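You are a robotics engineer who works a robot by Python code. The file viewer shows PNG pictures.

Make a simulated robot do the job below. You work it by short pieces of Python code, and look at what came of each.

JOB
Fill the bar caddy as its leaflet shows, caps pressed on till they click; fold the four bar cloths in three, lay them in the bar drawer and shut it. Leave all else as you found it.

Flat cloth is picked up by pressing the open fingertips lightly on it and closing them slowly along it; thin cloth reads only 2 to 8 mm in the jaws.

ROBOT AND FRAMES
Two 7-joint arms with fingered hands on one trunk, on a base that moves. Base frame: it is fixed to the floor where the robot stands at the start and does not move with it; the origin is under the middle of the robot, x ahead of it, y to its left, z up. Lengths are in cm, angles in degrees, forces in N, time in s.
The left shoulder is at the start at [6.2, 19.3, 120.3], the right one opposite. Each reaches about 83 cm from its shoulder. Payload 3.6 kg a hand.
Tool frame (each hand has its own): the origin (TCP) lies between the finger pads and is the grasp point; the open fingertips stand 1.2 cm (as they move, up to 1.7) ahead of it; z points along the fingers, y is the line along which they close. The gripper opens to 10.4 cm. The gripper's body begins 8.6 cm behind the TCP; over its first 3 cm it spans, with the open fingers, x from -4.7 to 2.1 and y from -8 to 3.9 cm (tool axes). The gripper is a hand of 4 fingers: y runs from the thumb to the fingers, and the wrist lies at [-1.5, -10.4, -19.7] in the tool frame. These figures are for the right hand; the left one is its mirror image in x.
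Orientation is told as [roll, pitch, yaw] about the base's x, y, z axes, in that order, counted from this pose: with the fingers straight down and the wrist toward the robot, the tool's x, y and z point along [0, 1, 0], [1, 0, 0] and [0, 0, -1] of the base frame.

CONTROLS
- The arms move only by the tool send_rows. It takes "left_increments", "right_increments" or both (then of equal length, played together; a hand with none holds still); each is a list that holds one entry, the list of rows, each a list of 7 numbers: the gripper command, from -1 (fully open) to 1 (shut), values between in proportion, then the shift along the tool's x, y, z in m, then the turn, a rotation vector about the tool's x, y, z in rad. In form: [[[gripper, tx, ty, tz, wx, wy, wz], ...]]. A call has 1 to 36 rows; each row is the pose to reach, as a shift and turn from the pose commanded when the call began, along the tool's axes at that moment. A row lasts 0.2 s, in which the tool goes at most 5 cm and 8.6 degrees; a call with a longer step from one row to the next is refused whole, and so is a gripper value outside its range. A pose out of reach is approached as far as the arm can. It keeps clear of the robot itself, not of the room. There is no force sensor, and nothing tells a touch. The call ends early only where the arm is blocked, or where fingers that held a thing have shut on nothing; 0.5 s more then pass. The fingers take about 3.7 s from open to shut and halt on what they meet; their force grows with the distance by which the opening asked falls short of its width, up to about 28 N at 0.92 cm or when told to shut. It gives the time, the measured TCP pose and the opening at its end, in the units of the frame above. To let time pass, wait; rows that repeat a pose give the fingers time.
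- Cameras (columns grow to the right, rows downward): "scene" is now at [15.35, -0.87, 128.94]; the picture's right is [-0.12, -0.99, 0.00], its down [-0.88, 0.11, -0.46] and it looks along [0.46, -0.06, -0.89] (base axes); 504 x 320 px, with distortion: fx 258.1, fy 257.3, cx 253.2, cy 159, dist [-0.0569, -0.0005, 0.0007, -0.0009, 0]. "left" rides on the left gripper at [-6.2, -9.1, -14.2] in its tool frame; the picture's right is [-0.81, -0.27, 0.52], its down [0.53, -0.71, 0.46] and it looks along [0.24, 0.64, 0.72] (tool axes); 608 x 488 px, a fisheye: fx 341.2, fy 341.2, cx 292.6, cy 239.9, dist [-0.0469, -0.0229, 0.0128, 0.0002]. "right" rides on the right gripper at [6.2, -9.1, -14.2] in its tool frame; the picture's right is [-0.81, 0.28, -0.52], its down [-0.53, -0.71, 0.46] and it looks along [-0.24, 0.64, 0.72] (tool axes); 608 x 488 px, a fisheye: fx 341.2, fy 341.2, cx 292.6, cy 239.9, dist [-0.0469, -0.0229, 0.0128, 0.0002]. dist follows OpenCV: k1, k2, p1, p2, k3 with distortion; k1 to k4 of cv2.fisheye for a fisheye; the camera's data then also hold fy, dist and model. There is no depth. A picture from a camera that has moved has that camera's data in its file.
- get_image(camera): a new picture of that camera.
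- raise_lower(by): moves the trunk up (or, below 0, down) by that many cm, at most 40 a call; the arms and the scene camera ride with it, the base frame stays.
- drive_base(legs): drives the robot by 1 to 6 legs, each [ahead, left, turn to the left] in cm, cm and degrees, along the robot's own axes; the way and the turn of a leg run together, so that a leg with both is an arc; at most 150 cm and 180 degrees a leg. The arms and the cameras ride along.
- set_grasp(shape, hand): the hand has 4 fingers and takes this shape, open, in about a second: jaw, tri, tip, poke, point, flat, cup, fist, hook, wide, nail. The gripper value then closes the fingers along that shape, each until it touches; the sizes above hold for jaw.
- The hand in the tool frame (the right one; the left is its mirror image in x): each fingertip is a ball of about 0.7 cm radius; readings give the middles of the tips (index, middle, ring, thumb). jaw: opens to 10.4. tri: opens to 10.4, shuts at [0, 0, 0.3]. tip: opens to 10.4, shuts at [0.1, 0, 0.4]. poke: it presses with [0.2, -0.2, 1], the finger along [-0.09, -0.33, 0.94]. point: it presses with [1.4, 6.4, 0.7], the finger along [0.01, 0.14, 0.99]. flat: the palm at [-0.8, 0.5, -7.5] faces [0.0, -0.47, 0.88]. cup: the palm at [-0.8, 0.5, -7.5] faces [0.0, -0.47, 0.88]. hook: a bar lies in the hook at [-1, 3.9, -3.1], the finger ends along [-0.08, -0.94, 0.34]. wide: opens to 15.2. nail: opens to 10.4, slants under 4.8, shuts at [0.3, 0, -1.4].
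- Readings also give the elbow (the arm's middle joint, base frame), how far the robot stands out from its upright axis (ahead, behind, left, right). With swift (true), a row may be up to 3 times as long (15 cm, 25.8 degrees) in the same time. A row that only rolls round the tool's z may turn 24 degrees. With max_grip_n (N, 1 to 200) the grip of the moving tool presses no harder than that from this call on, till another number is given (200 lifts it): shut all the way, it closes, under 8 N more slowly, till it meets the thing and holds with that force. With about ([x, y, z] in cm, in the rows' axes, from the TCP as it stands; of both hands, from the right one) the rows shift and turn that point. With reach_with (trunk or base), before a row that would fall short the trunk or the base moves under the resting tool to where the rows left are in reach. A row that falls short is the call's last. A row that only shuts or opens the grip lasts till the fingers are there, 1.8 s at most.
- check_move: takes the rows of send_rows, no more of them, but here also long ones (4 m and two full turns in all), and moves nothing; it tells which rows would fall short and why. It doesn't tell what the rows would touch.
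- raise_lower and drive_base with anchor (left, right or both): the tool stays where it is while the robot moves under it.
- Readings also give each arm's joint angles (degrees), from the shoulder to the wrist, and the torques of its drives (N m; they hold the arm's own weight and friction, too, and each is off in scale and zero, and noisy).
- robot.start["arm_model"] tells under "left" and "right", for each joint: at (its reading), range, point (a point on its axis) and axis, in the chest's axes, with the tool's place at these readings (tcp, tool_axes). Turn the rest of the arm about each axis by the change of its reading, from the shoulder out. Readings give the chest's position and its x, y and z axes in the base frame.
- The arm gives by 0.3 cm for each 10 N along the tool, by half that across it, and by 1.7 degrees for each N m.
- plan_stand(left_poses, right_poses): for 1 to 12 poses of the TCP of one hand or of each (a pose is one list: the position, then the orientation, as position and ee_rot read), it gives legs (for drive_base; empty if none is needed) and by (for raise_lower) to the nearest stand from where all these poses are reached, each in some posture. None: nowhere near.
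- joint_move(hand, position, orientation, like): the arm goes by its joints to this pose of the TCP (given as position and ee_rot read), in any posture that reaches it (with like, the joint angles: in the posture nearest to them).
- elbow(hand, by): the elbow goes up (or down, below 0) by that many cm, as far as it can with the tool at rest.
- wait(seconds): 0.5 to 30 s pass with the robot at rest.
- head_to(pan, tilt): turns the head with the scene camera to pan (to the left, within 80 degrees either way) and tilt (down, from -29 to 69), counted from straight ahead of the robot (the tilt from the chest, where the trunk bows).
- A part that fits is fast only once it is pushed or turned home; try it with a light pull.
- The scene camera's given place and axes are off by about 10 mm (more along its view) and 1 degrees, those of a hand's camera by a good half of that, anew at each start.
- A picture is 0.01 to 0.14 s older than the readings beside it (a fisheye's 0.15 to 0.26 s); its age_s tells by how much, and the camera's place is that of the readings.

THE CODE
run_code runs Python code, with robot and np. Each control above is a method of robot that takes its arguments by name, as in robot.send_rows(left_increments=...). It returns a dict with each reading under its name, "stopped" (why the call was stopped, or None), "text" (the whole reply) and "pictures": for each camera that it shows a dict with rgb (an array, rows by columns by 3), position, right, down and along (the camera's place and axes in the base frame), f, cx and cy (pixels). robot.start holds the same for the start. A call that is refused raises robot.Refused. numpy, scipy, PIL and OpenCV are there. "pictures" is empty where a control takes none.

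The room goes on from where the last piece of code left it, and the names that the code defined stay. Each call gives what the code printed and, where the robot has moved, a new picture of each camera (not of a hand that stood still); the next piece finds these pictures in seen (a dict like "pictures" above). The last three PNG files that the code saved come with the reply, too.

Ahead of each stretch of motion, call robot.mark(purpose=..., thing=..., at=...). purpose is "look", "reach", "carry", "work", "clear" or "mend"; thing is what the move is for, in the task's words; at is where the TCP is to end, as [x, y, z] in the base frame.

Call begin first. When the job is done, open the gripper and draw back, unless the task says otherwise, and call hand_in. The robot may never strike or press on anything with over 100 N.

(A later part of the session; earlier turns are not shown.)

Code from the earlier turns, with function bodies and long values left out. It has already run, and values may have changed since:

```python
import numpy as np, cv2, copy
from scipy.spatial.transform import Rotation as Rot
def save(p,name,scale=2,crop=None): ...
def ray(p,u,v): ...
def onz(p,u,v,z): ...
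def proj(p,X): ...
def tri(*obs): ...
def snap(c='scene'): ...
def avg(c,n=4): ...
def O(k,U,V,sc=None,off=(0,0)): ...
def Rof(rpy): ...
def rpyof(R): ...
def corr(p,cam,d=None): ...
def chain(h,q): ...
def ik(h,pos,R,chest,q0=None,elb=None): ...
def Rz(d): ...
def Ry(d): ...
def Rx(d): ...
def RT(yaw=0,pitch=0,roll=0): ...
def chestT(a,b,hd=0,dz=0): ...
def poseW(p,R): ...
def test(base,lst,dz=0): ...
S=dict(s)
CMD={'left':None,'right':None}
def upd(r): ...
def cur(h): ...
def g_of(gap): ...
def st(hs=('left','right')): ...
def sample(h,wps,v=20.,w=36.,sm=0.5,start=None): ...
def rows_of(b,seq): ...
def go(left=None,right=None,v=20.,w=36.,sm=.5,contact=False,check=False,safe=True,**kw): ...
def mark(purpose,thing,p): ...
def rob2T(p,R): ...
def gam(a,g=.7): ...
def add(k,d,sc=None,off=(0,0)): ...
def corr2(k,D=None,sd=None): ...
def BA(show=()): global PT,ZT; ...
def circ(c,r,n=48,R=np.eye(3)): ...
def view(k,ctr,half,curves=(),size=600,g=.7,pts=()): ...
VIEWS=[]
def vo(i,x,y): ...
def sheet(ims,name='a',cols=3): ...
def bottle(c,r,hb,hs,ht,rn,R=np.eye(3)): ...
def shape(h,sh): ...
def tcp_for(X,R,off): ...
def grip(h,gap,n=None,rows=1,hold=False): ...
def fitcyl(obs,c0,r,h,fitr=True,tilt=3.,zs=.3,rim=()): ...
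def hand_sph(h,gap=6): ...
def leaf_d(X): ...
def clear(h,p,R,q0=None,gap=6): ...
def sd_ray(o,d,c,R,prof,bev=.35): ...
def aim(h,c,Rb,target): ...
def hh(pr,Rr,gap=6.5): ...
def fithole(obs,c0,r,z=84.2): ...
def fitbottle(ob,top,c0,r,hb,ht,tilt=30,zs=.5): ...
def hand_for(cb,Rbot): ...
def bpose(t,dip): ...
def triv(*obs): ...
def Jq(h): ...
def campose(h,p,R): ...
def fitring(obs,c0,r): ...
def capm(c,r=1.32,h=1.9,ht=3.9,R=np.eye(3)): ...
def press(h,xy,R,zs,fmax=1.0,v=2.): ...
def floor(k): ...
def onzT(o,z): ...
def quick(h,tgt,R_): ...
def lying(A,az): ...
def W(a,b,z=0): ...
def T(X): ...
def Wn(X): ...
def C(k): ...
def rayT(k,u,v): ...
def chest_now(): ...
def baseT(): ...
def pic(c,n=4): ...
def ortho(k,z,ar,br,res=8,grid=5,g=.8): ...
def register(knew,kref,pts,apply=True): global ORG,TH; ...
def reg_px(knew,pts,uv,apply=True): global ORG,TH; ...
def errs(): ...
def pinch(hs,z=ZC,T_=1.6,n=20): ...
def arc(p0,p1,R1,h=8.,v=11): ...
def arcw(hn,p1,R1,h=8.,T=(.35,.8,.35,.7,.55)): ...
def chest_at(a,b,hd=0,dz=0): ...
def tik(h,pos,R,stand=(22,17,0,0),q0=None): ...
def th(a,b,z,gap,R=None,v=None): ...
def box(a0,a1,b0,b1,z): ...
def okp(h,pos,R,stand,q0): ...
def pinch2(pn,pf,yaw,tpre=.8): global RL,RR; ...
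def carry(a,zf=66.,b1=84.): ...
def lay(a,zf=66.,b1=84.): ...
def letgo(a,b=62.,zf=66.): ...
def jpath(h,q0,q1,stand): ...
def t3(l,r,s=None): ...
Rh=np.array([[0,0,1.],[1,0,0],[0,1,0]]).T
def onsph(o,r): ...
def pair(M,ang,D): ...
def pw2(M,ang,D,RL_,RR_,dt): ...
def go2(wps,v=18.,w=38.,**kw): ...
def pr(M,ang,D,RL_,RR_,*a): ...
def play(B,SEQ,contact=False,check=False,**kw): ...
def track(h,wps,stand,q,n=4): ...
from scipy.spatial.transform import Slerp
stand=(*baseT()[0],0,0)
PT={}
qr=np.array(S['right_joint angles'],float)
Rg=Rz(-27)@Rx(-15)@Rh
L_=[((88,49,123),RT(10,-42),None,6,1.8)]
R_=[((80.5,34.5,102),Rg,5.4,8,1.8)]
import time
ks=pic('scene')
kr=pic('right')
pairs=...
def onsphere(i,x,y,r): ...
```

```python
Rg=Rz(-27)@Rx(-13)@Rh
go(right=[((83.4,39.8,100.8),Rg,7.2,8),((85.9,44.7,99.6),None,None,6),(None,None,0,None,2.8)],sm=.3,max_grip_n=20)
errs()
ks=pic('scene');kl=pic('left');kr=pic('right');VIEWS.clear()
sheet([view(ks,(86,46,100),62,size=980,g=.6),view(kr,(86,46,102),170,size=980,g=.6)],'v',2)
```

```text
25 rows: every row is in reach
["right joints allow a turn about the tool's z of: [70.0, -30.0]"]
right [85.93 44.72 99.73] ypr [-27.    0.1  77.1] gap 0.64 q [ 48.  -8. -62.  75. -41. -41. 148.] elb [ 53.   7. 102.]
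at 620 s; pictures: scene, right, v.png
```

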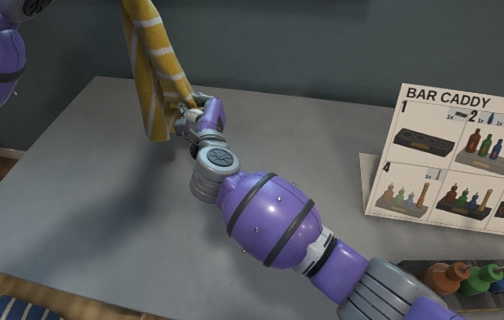

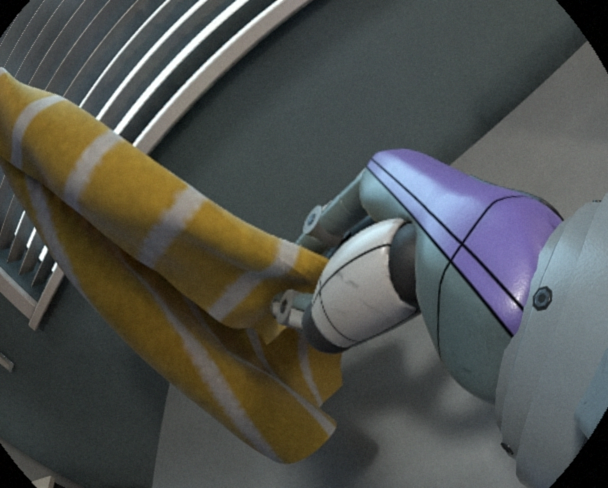

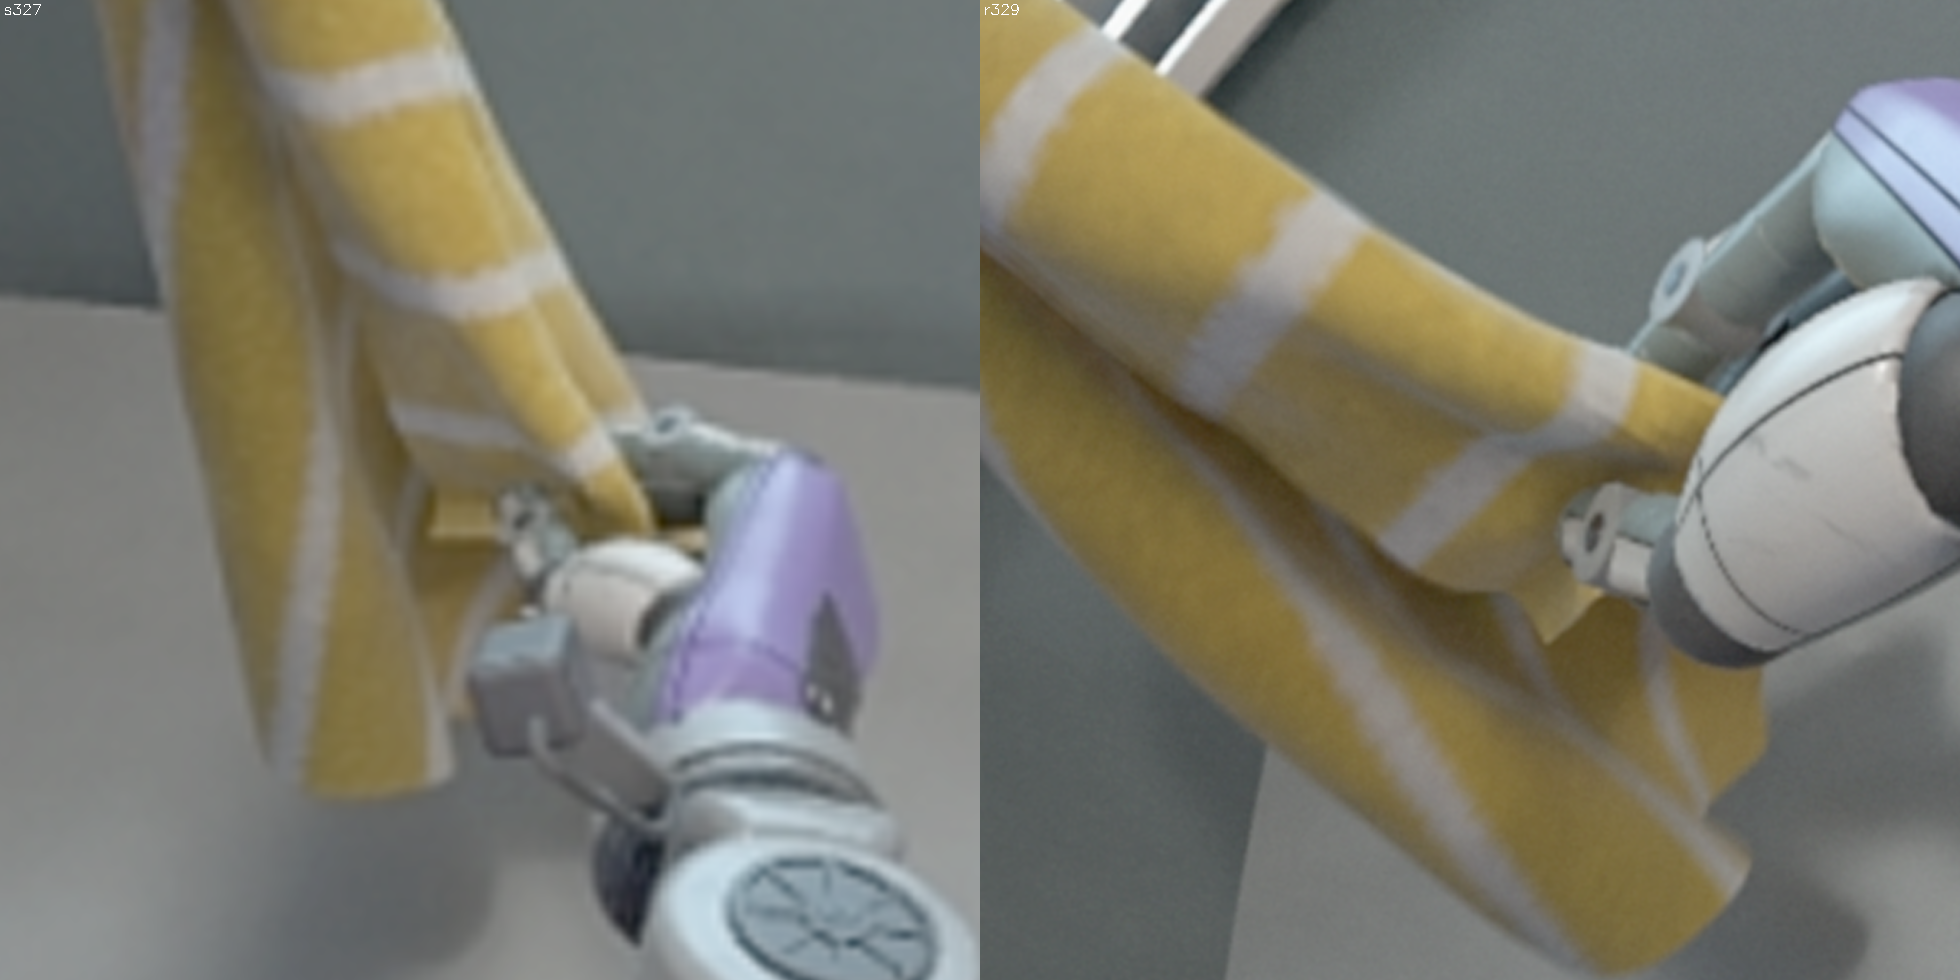

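```python
pl,Rl=cur('left');prr,Rr_=cur('right')
RLe=RT(-5,-35);RRe=RT(10,-35)
sl_l=Slerp([0,1],Rot.from_matrix([Rl,RLe]));sl_r=Slerp([0,1],Rot.from_matrix([Rr_,RRe]))
d0=prr-pl;D0=np.linalg.norm(d0);d1=np.array([0,-1.,0])
ax=np.cross(d0/D0,d1);an=np.arccos(d0@d1/D0);ax/=np.linalg.norm(ax)
WP=[]
for u in (.25,.5,.75,1):
    l=pl+(np.array((86,47,117))-pl)*u;r=l+Rot.from_rotvec(ax*an*u).apply(d0/D0)*(23.2+.3*u)
    WP.append(((l,sl_l(u).as_matrix()),(r,sl_r(u).as_matrix())))
track('left',[(pl,Rl)]+[w[0] for w in WP],stand,np.array(S['left_joint angles'],float))
track('right',[(prr,Rr_)]+[w[1] for w in WP],stand,np.array(S['right_joint angles'],float))
print(go2(WP,v=14,w=32,check=True))
```

```text
[ 88.  49. 121.] e 0.0 marg 17(j4) q [ 52.  61. -18. 127.  22. -68.  49.] elb [ 48.  65. 116.] wr [ 67.  48. 130.]
[ 87.  48. 120.] e 0.0 marg 17(j4) q [ 48.  63. -17. 127.  26. -64.  48.] elb [ 47.  65. 116.] wr [ 67.  49. 129.]
[ 87.  48. 118.] e 0.0 marg 17(j4) q [ 46.  65. -16. 127.  30. -59.  47.] elb [ 46.  66. 116.] wr [ 66.  49. 128.]
[ 86.  47. 117.] e 0.0 marg 18(j4) q [ 43.  68. -16. 126.  34. -54.  45.] elb [ 45.  67. 117.] wr [ 66.  50. 127.]
[ 86.  37. 101.] e 0.0 marg 29(j2) q [ 54.   6. -67.  95. -24. -54. 124.] elb [ 56.  -1. 103.] wr [ 68.  25. 107.]
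[ 86.  30. 105.] e 0.0 marg 35(j4) q [ 63.  17. -69. 109. -12. -67. 105.] elb [ 59.  -7. 107.] wr [ 67.  20. 113.]
[ 86.  25. 111.] e 0.0 marg 27(j4) q [ 75.  22. -71. 117.  -0. -79.  88.] elb [ 62. -10. 112.] wr [ 67.  18. 120.]
[ 86.  24. 117.] e 0.0 marg 26(j4) q [ 89.  21. -72. 118.  10. -89.  71.] elb [ 65.  -9. 119.] wr [ 67.  19. 127.]
15 rows: every row is in reach
True
at 622 s; pictures: scene
```

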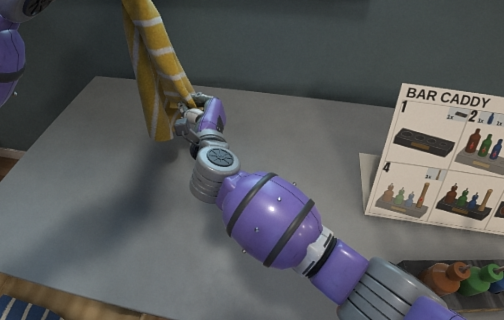

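```python
WP=[]
for u,l in ((.25,(88,50.5,123.5)),(.5,(87.5,51.5,123)),(.75,(87,52,120.5)),(1,(87,52,117))):
    l=np.array(l,float);r=l+Rot.from_rotvec(ax*an*u).apply(d0/D0)*(23.2+.3*u)
    WP.append(((l,sl_l(u).as_matrix()),(r,sl_r(u).as_matrix())))
track('right',[(prr,Rr_)]+[w[1] for w in WP],stand,np.array(S['right_joint angles'],float))
mark('work','yellow bar cloth',WP[-1][1][0])
go2(WP,v=12,w=30,sm=.6)
time.sleep(1.5)
ks=pic('scene');kl=pic('left');kr=pic('right');VIEWS.clear()
sheet([view(ks,(87,40,102),120,size=660),view(kl,(304,244),244,size=660),view(kr,(304,244),244,size=660)],'v',3)
```

```text
[ 86.  39. 104.] e 0.0 marg 26(j2) q [ 56.   3. -66.  93. -22. -56. 123.] elb [ 57.   1. 104.] wr [ 68.  27. 109.]
[ 86.  34. 108.] e 0.0 marg 33(j2) q [ 67.  10. -68. 105.  -9. -70. 103.] elb [ 61.  -3. 108.] wr [ 68.  23. 116.]
[ 86.  30. 113.] e 0.0 marg 33(j6) q [ 78.  13. -70. 111.  -0. -82.  86.] elb [ 64.  -5. 113.] wr [ 68.  22. 122.]
[ 87.  28. 117.] e 0.0 marg 26(j6) q [ 89.  12. -73. 109.   7. -89.  70.] elb [ 66.  -4. 119.] wr [ 68.  24. 127.]
17 rows: every row is in reach
["left joints allow a turn about the tool's z of: [20.0, -80.0]", "right joints allow a turn about the tool's z of: [40.0, -230.0]"]
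left [ 86.94  52.03 116.99] ypr [ -4.9 -34.6   0.2] gap 0.46 q [ 39.  72. -12. 120.  42. -46.  39.] elb [ 43.  68. 119.]
right [ 86.97  28.47 116.99] ypr [ 10.  -34.9  -0.1] gap 0.24 q [ 93.  14. -76. 110.  10. -88.  75.] elb [ 67.  -5. 121.]
at 628 s; pictures: scene, right, left, v.png
```

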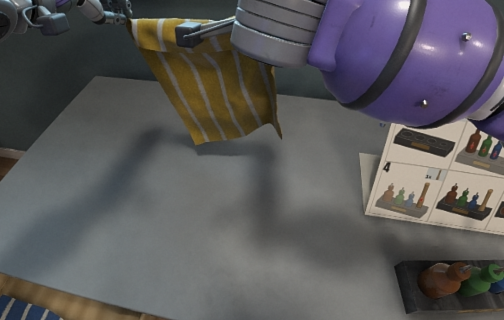

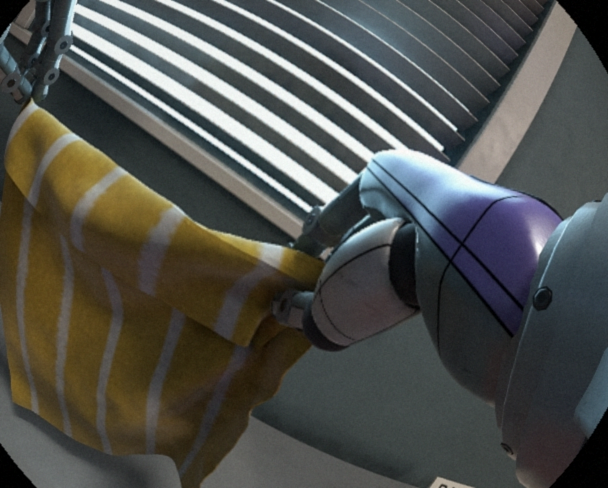

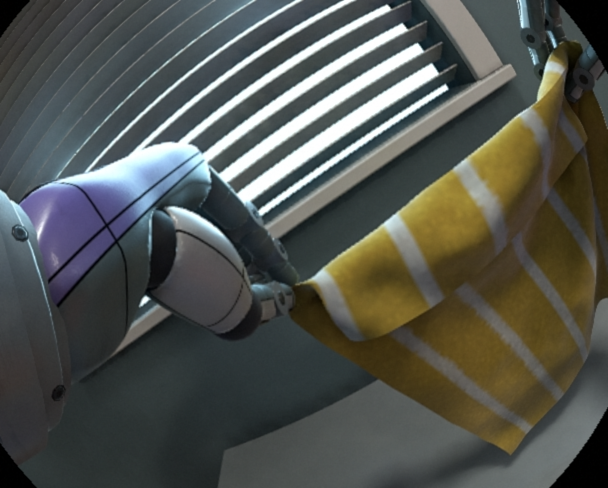

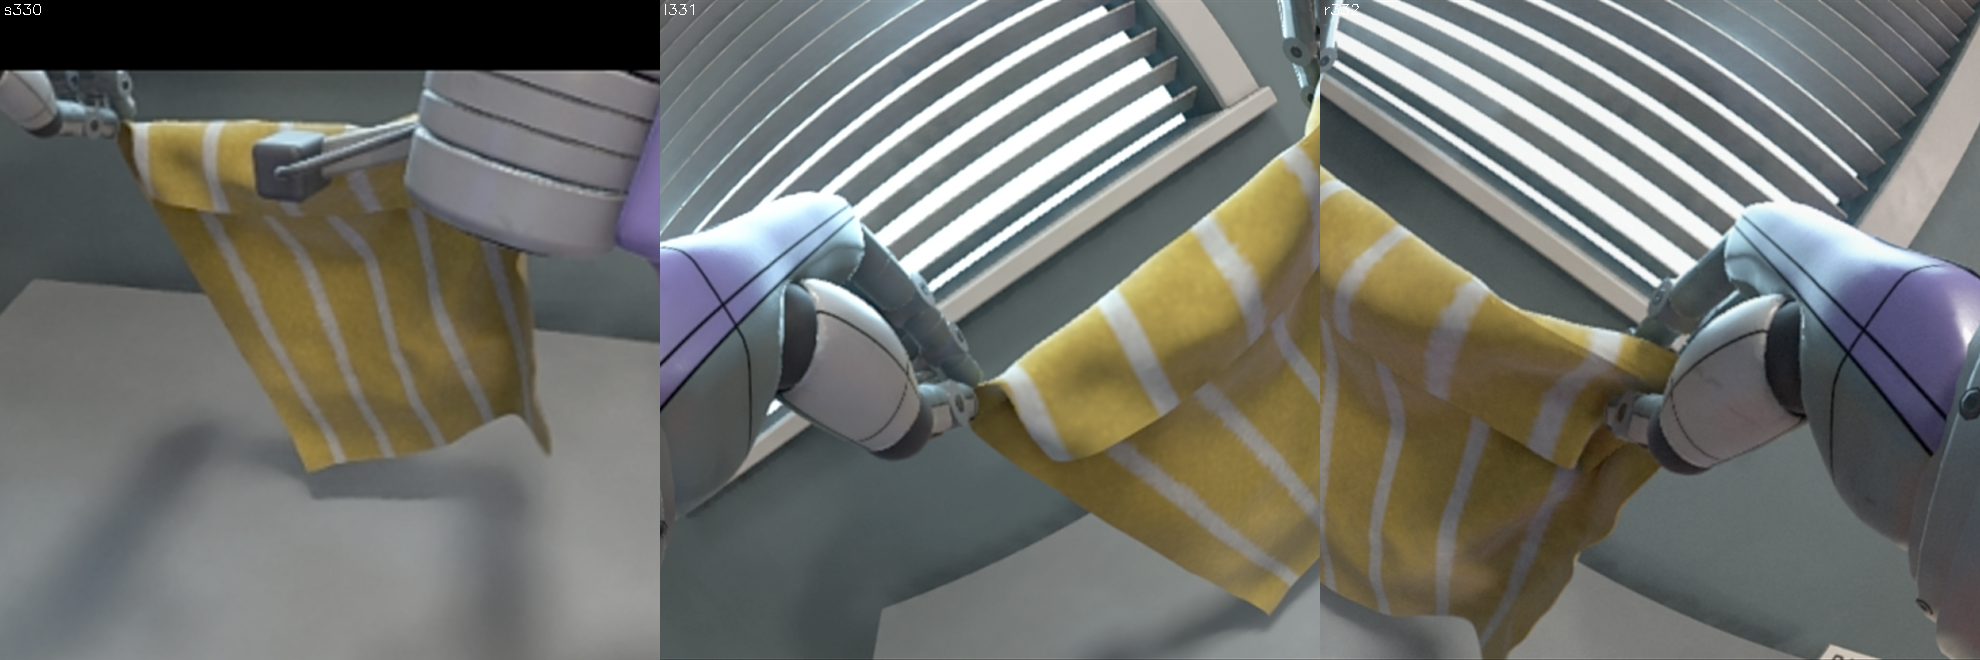

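```python
ks=pic('scene');kl=pic('left');kr=pic('right');VIEWS.clear()
sheet([view(ks,(225,95),70,size=660,g=.6),view(kl,(490,340),140,size=660,g=.55),view(kr,(170,350),160,size=660,g=.55)],'v',3)
VI=list(VIEWS)
sheet([view(kl,(340,310),70,size=660,g=.5),view(kr,(270,320),80,size=660,g=.5),view(kl,(560,100),70,size=660,g=.5)],'w',3)
```

```text
at 628 s; pictures: v.png, w.png
```

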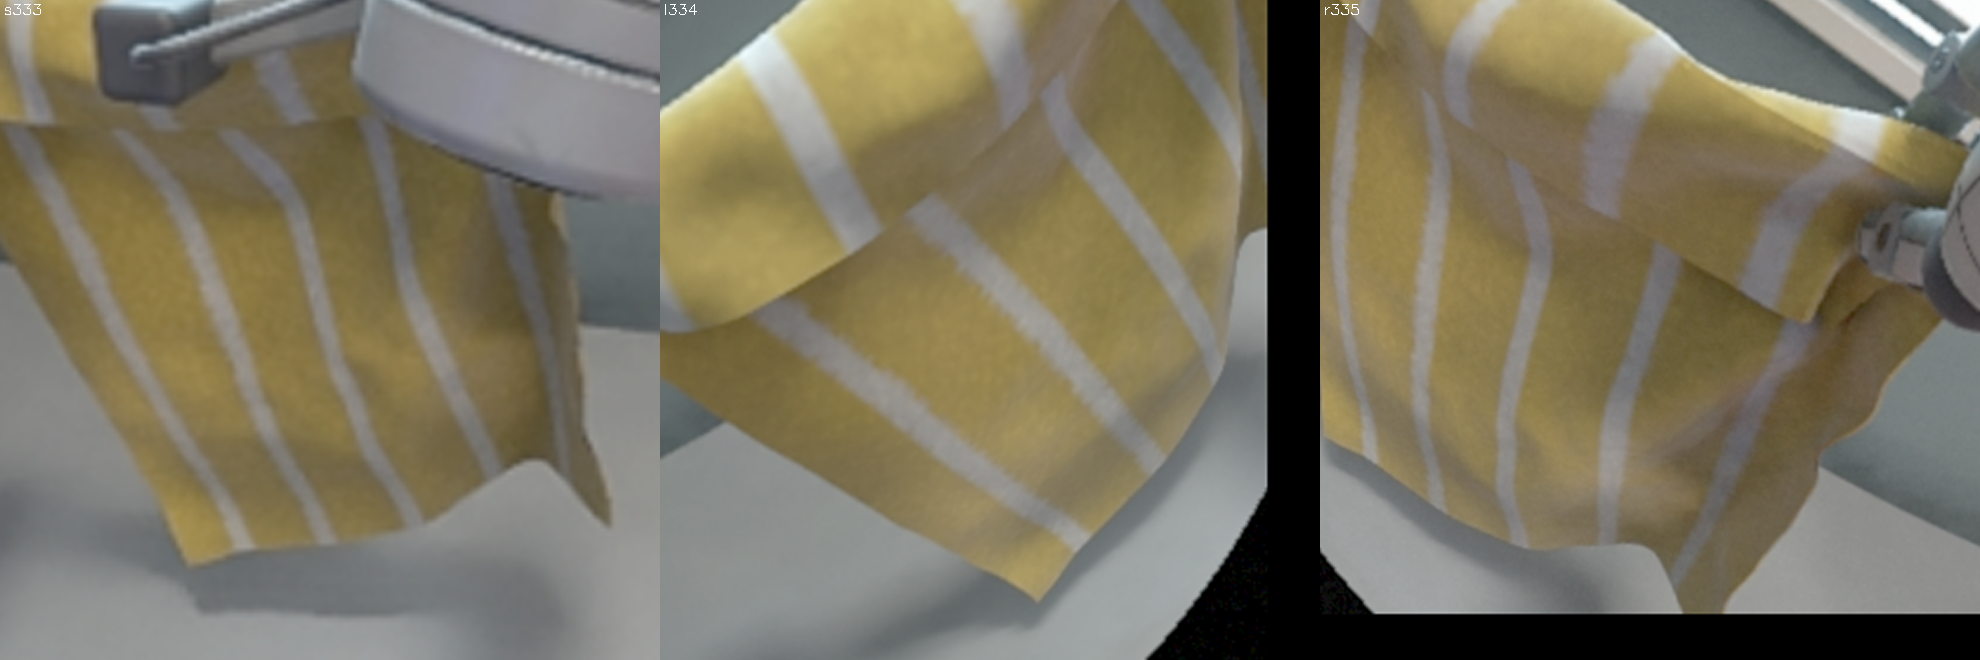

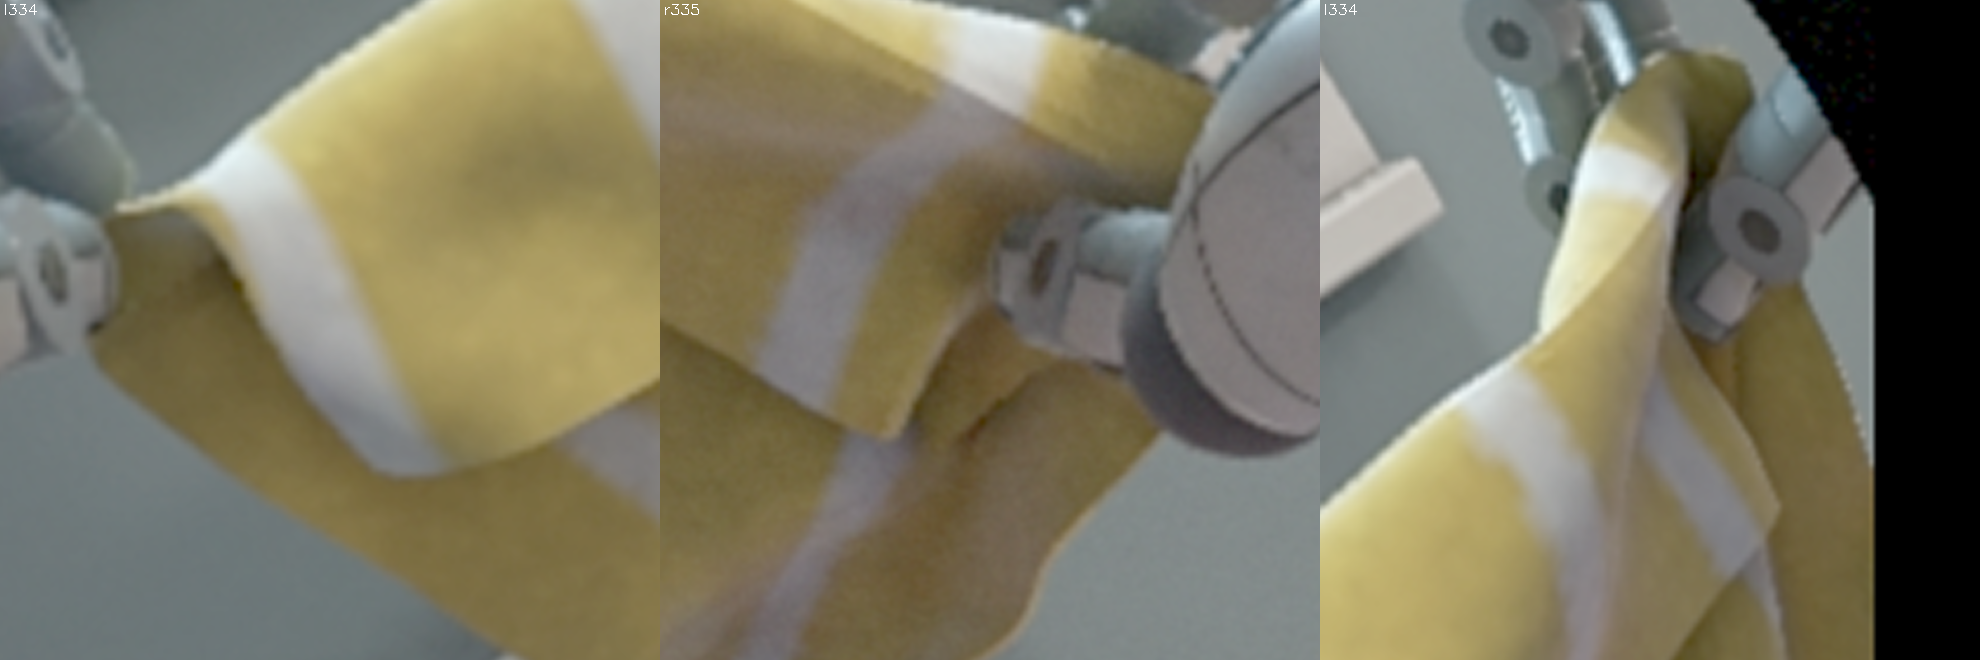

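```python
VIEWS[:]=VI
for n_,obs in {'cL':[(0,188,567),(1,378,601)],'s1':[(0,245,548),(1,421,545),(2,52,455)],'s2':[(0,325,543),(1,497,468),(2,117,508)],'s3':[(0,414,525),(1,558,372),(2,200,545)],'s4':[(0,493,473),(2,288,543)],'bend':[(0,538,459),(2,325,545)],'s5':[(0,566,480),(2,357,585)]}.items():
    print(n_,*triv(*[vo(*o) for o in obs]))
o_,d_=rayT(*vo(0,610,526))
for z in (84,85,86,87,88): print(o_+d_*(z-o_[2])/d_[2])
for p1,p2 in (((583,410),(512,440)),((565,235),(565,385))): print(triv(vo(0,*p1),vo(2,*p2)))
```

```text
cL [86.87 44.9  85.03] [0.07, 0.07]
s1 [88.06 41.8  85.86] [0.09, 0.17, 0.22]
s2 [87.81 36.98 87.48] [0.15, 0.02, 0.17]
s3 [88.5  32.21 89.24] [0.21, 0.11, 0.11]
s4 [90.95 28.54 91.21] [0.14, 0.14]
bend [92.69 26.58 90.76] [0.03, 0.03]
s5 [90.2  24.66 92.21] [0.21, 0.21]
[94.97 22.41 84.  ]
[94.03 22.4  85.  ]
[93.09 22.38 86.  ]
[92.15 22.37 87.  ]
[91.21 22.35 88.  ]
(array([ 87.58,  24.36, 104.35]), [3.97, 3.97])
(array([ 87.33,  25.38, 110.34]), [1.87, 1.87])
at 628 s; pictures: none, as the robot has not moved
```

```python
WA=[(((85,52,111),RT(-5,-35)),((85,28.5,111),RT(12,-33))),(((74,52.5,101),RT(-6,-30)),((74,29,100),RT(20,-25)))]
track('left',[cur('left')]+[w[0] for w in WA],stand,np.array(S['left_joint angles'],float))
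qq=track('right',[cur('right')]+[w[1] for w in WA],stand,np.array(S['right_joint angles'],float))
st2=(20.3,19.26,0,0)
WB=[(((54,53,91),RT(-8,-18)),((54,29.5,90),RT(30,-12))),(((47.5,53,86.5),RT(-10,-10)),((47.5,29.5,86.5),RT(38,-5))),(((45.5,53,82.5),RT(-10,-5)),((45.8,29.5,82.5),RT(40,0)))]
track('left',[((61.4,52.5,101),RT(-6,-30))]+[w[0] for w in WB],st2,np.array([10,70,0,125,40,-35,40.]))
track('right',[((61.4,29,100),RT(20,-25))]+[w[1] for w in WB],st2,qq)
print({k:S[k] for k in S if 'out' in k or 'stand' in k})
print(go2(WA,v=14,check=True))
```

```text
[ 85.  52. 111.] e 0.0 marg 22(j4) q [ 17.  71.  -0. 122.  31. -38.  45.] elb [ 39.  68. 117.] wr [ 65.  55. 121.]
[ 74.  52. 101.] e 0.0 marg 12(j4) q [-24.  56.  26. 132.  27. -30.  34.] elb [ 28.  65. 113.] wr [ 55.  56. 113.]
[ 85.  28. 111.] e 0.0 marg 28(j6) q [ 88.  15. -81. 112.   5. -87.  78.] elb [ 66.  -6. 118.] wr [ 66.  23. 122.]
[ 74.  29. 100.] e 0.0 marg 21(j4) q [ 76.  17. -92. 123.  -2. -89.  82.] elb [ 63.  -7. 112.] wr [ 58.  22. 113.]
[54. 53. 91.] e 0.0 marg 15(j4) q [-36.  52.  23. 129.  31. -26.  23.] elb [ 11.  63. 114.] wr [ 38.  57. 107.]
[48. 53. 86.] e 0.0 marg 16(j4) q [-46.  51.  23. 128.  31. -24.  20.] elb [  9.  63. 116.] wr [ 34.  57. 104.]
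[46. 53. 82.] e 0.0 marg 20(j4) q [-42.  51.  16. 124.  29. -25.  19.] elb [  9.  63. 115.] wr [ 34.  57. 101.]
[54. 30. 90.] e 0.0 marg 23(j4) q [  70.   18. -100.  121.    2.  -80.   80.] elb [ 48.  -7. 109.] wr [ 42.  21. 107.]
[48. 30. 86.] e 0.0 marg 22(j4) q [  68.   17. -105.  122.    4.  -79.   77.] elb [ 47.  -7. 107.] wr [ 39.  21. 105.]
[46. 30. 82.] e 0.0 marg 27(j4) q [  66.   15. -108.  117.    6.  -75.   76.] elb [ 46.  -6. 106.] wr [ 39.  22. 102.]
{'stands out': [57.0, 26.0, 56.0, 30.0], "left joints allow a turn about the tool's z of": [20.0, -80.0], "right joints allow a turn about the tool's z of": [40.0, -230.0]}
11 rows: every row is in reach
True
at 628 s; pictures: scene
```

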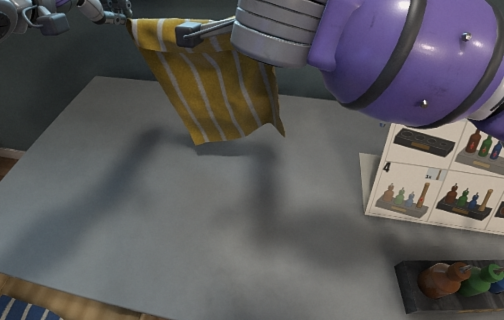

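```python
mark('work','yellow bar cloth',(45.5,53,82.5))
WA=[(((85.5,52,111),RT(-5,-35)),((85.5,28.5,110),RT(12,-33))),(((77,53,104),RT(-6,-30)),((77,29.5,102),RT(20,-25)))]
go2(WA,v=13,sm=.4)
upd(robot.drive_base(legs=[[-12.6,0,0]]));CMD['left']=None;CMD['right']=None
st();print(baseT())
ks=pic('scene');kl=pic('left');kr=pic('right');VIEWS.clear()
sheet([view(ks,(70,40,88),110,size=660),view(kl,(304,244),244,size=660),view(kr,(304,244),244,size=660)],'v',3)
```

```text
10 rows: every row is in reach
["left joints allow a turn about the tool's z of: [20.0, -90.0]", "right joints allow a turn about the tool's z of: [70.0, -90.0]"]
left [ 77.03  53.02 104.01] ypr [ -6.1 -30.1   0.1] gap 0.46 q [-19.  66.  24. 130.  27. -33.  43.] elb [ 32.  67. 116.]
right [ 77.03  29.53 101.94] ypr [ 19.9 -25.4   0.2] gap 0.24 q [ 79.  18. -89. 120.   3. -85.  80.] elb [ 64.  -7. 113.]
left [ 64.26  53.09 104.05] ypr [ -5.9 -30.    0.1] gap 0.46 q [-19.  66.  24. 130.  27. -33.  43.] elb [ 19.  67. 116.]
right [ 64.36  29.67 102.01] ypr [ 20.  -25.4   0.2] gap 0.24 q [ 79.  18. -89. 120.   3. -85.  80.] elb [ 51.  -7. 113.]
(array([20.17, 19.5 ]), np.float64(0.11979469755874561))
at 633 s; pictures: scene, right, left, v.png
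```

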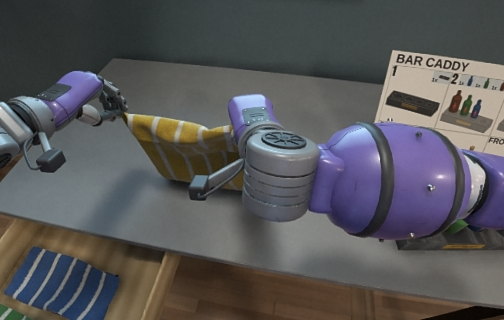

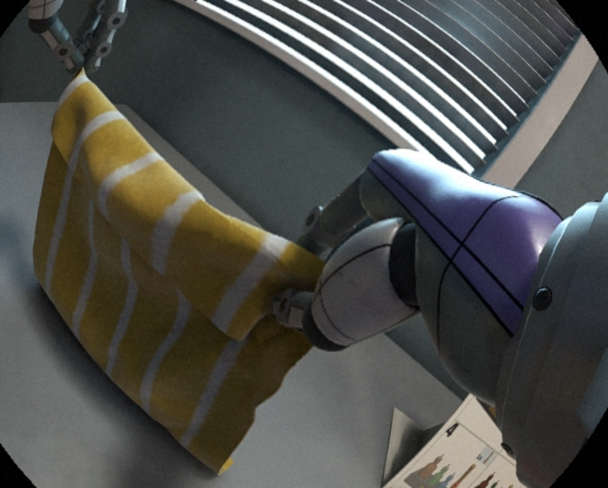

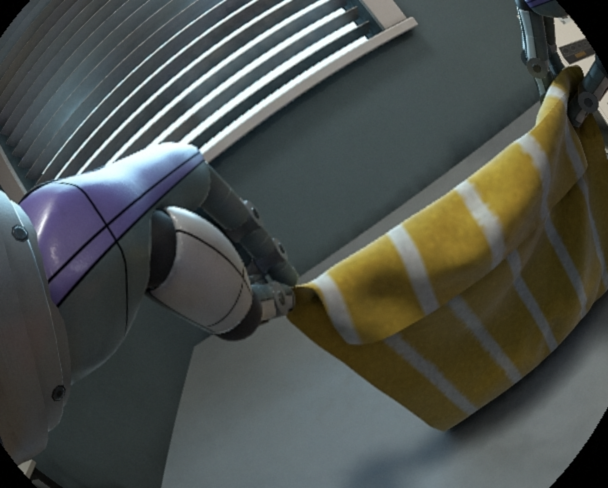

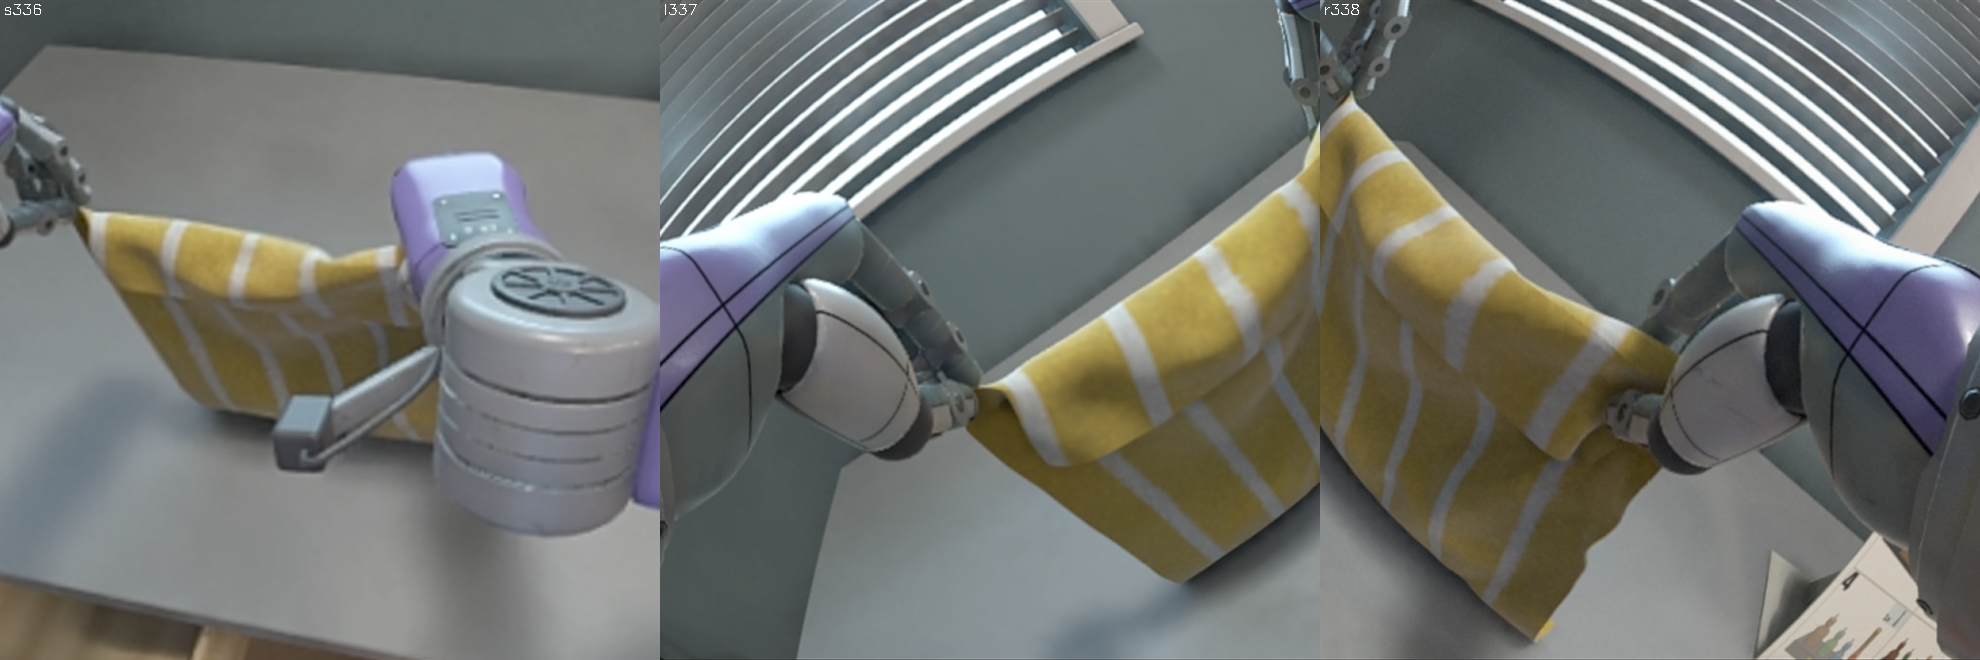

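```python
WB=[(((54.5,53.3,93),RT(-8,-20)),((54.5,29.8,92),RT(28,-14))),(((48,53.3,87.5),RT(-10,-10)),((48,29.8,87.5),RT(36,-5))),(((45.8,53.3,83.5),RT(-10,-5)),((46.2,29.8,84),RT(38,0)))]
go2(WB,v=12,sm=.5)
ks=pic('scene');kl=pic('left');kr=pic('right');VIEWS.clear()
sheet([view(ks,(60,40,80),110,size=660),view(kl,(304,244),244,size=660),view(kr,(304,244),244,size=660)],'v',3)
sheet([ortho(kl,80,(40,90),(10,65),14),ortho(kr,80,(40,90),(10,65),14)],'o',2)
```

```text
15 rows: every row is in reach
["left joints allow a turn about the tool's z of: [20.0, -80.0]", "right joints allow a turn about the tool's z of: [50.0, -70.0]"]
left [45.87 53.3  83.44] ypr [-9.9 -4.9 -0.2] gap 0.46 q [-44.  56.  16. 126.  24. -25.  29.] elb [ 10.  65. 116.]
right [46.25 29.85 83.92] ypr [37.8  0.   0.3] gap 0.24 q [  66.   16. -105.  118.    8.  -78.   76.] elb [ 46.  -6. 106.]
at 637 s; pictures: scene, right, left, v.png, o.png
```

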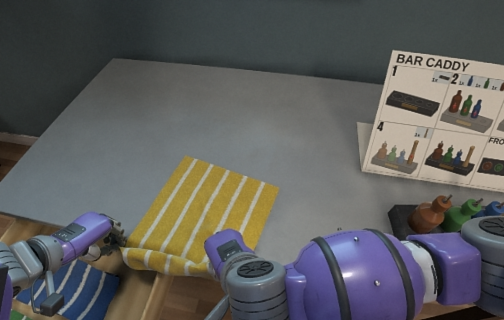

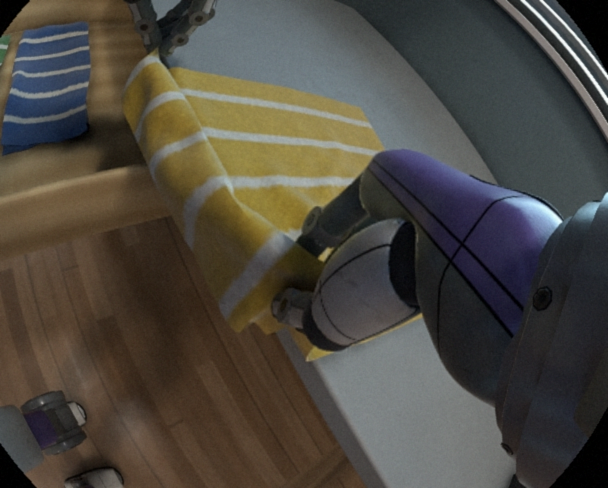

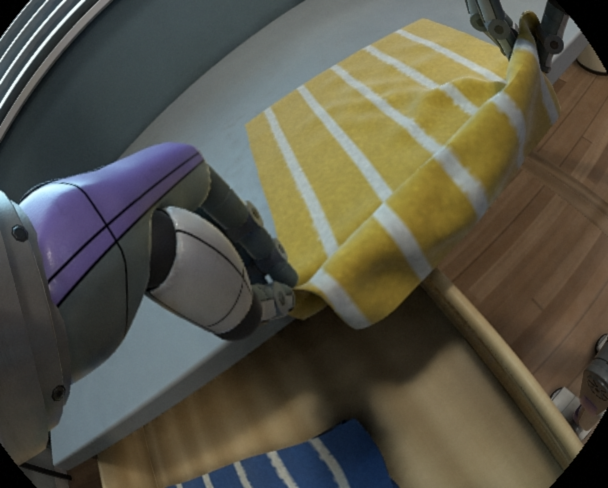

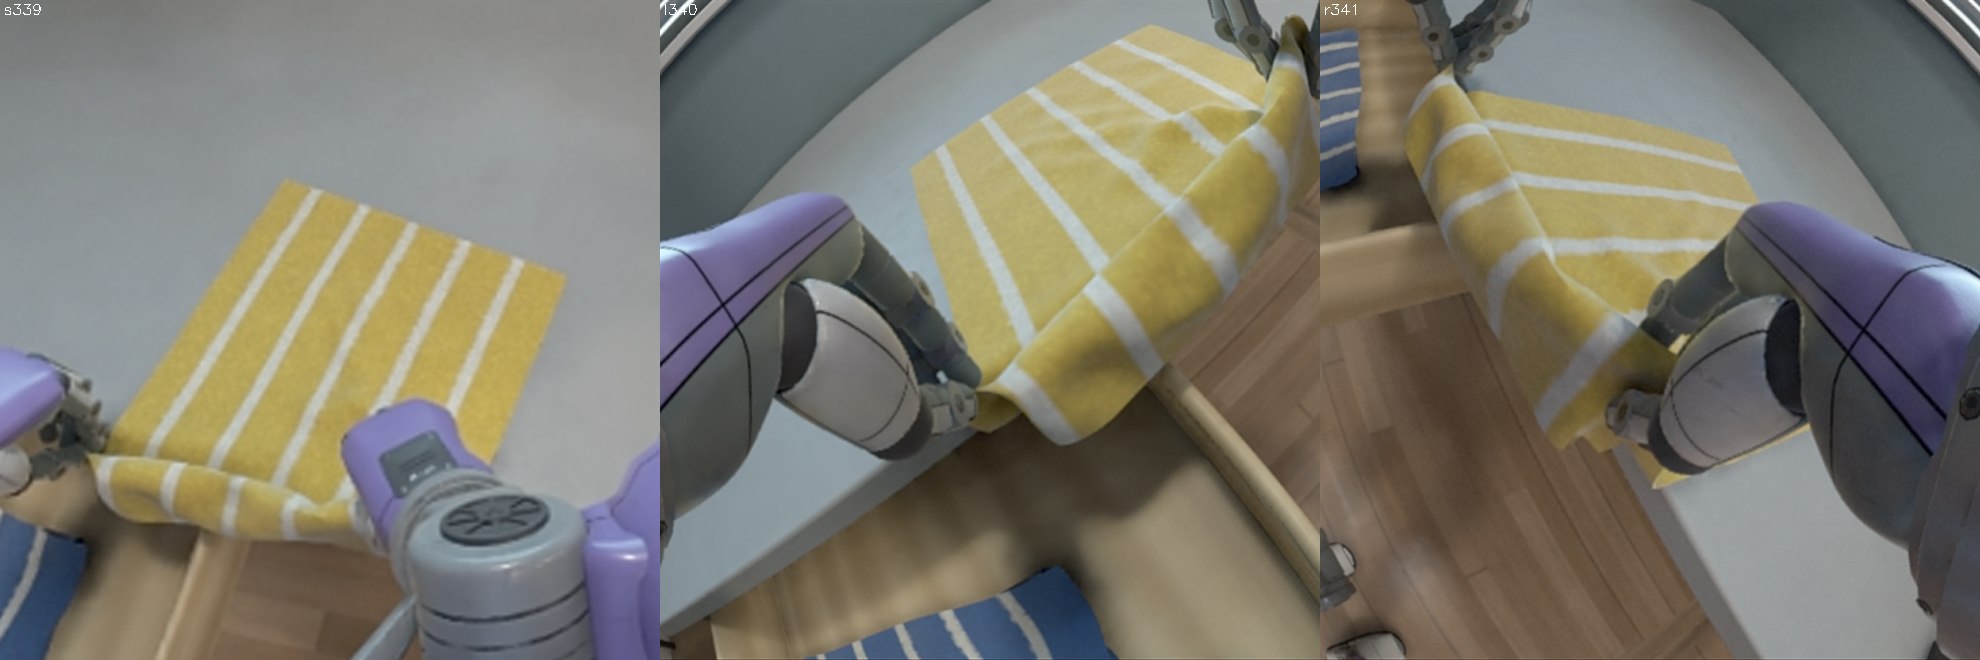

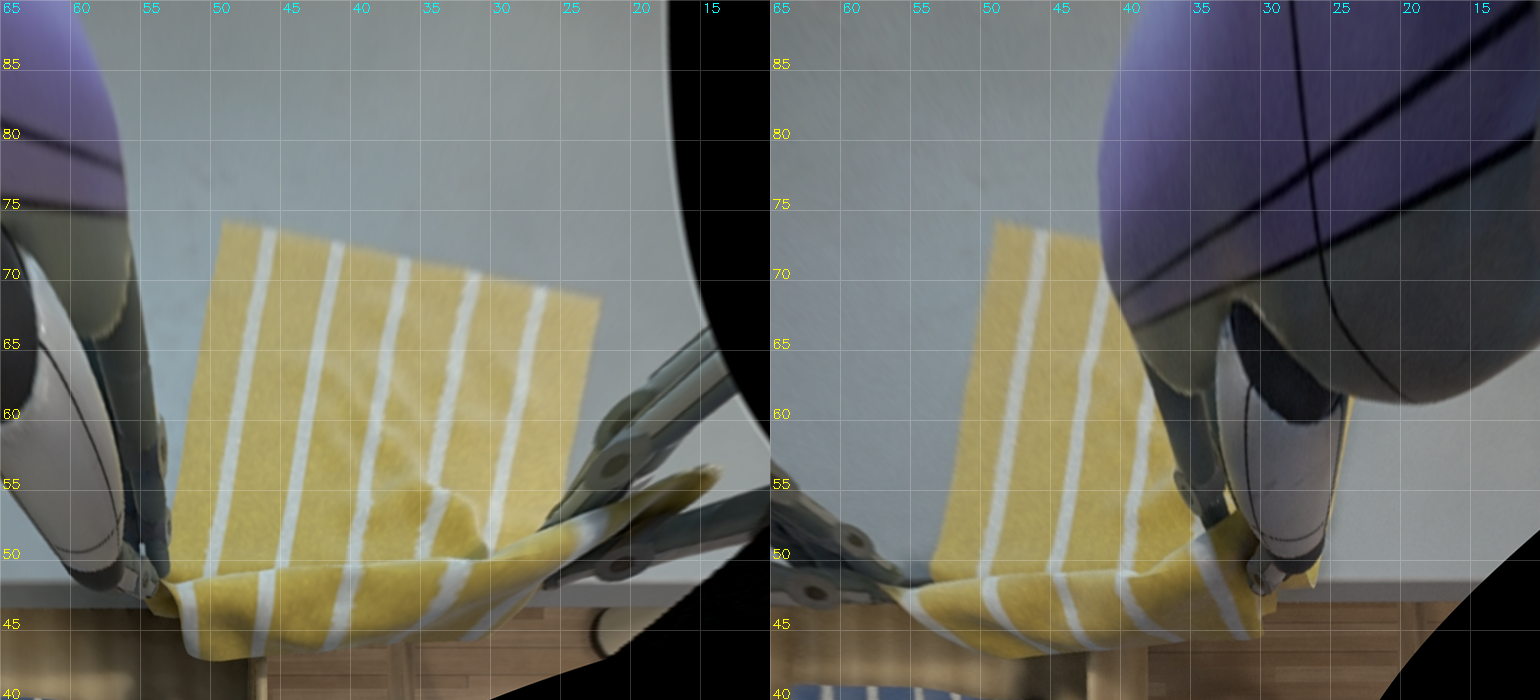

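```python
RP=RT(-35,-1.2)
mark('reach','yellow bar cloth',(64,40.5,81))
go(left=[((44,54.3,82.6),RT(-10,-5),3.2),((45,56.5,87),RT(-14,-4),4.5,9),((59,52,88),RT(-28,-2),7,16),((64,40.5,83),RP,8.3,14),((64,40.5,81.0),None,None,40,.5)],sm=.35,contact=True)
errs()
ks=pic('scene');kl=pic('left');kr=pic('right');VIEWS.clear()
sheet([view(ks,(55,40,80),110,size=660),view(kl,(304,244),244,size=660),view(kr,(304,244),244,size=660)],'v',3)
```

```text
23 rows: every row is in reach
["left joints allow a turn about the tool's z of: [0.0, -10.0]"]
left [63.99 40.46 81.13] ypr [-35.1  -1.    0.4] gap 8.29 q [-66. 146.  16. 100. -41. -24. 150.] elb [ 50.  56. 128.]
left err [-0.01 -0.04  0.13] tq [-1.36, -0.09, -0.56] gap 8.29 [[-0.6, 4.79, 0.38], [1.07, 4.84, 0.4], [2.7, 4.89, -0.05], [0.0, -5.0, 0.35]]
at 643 s; pictures: scene, left, v.png
```

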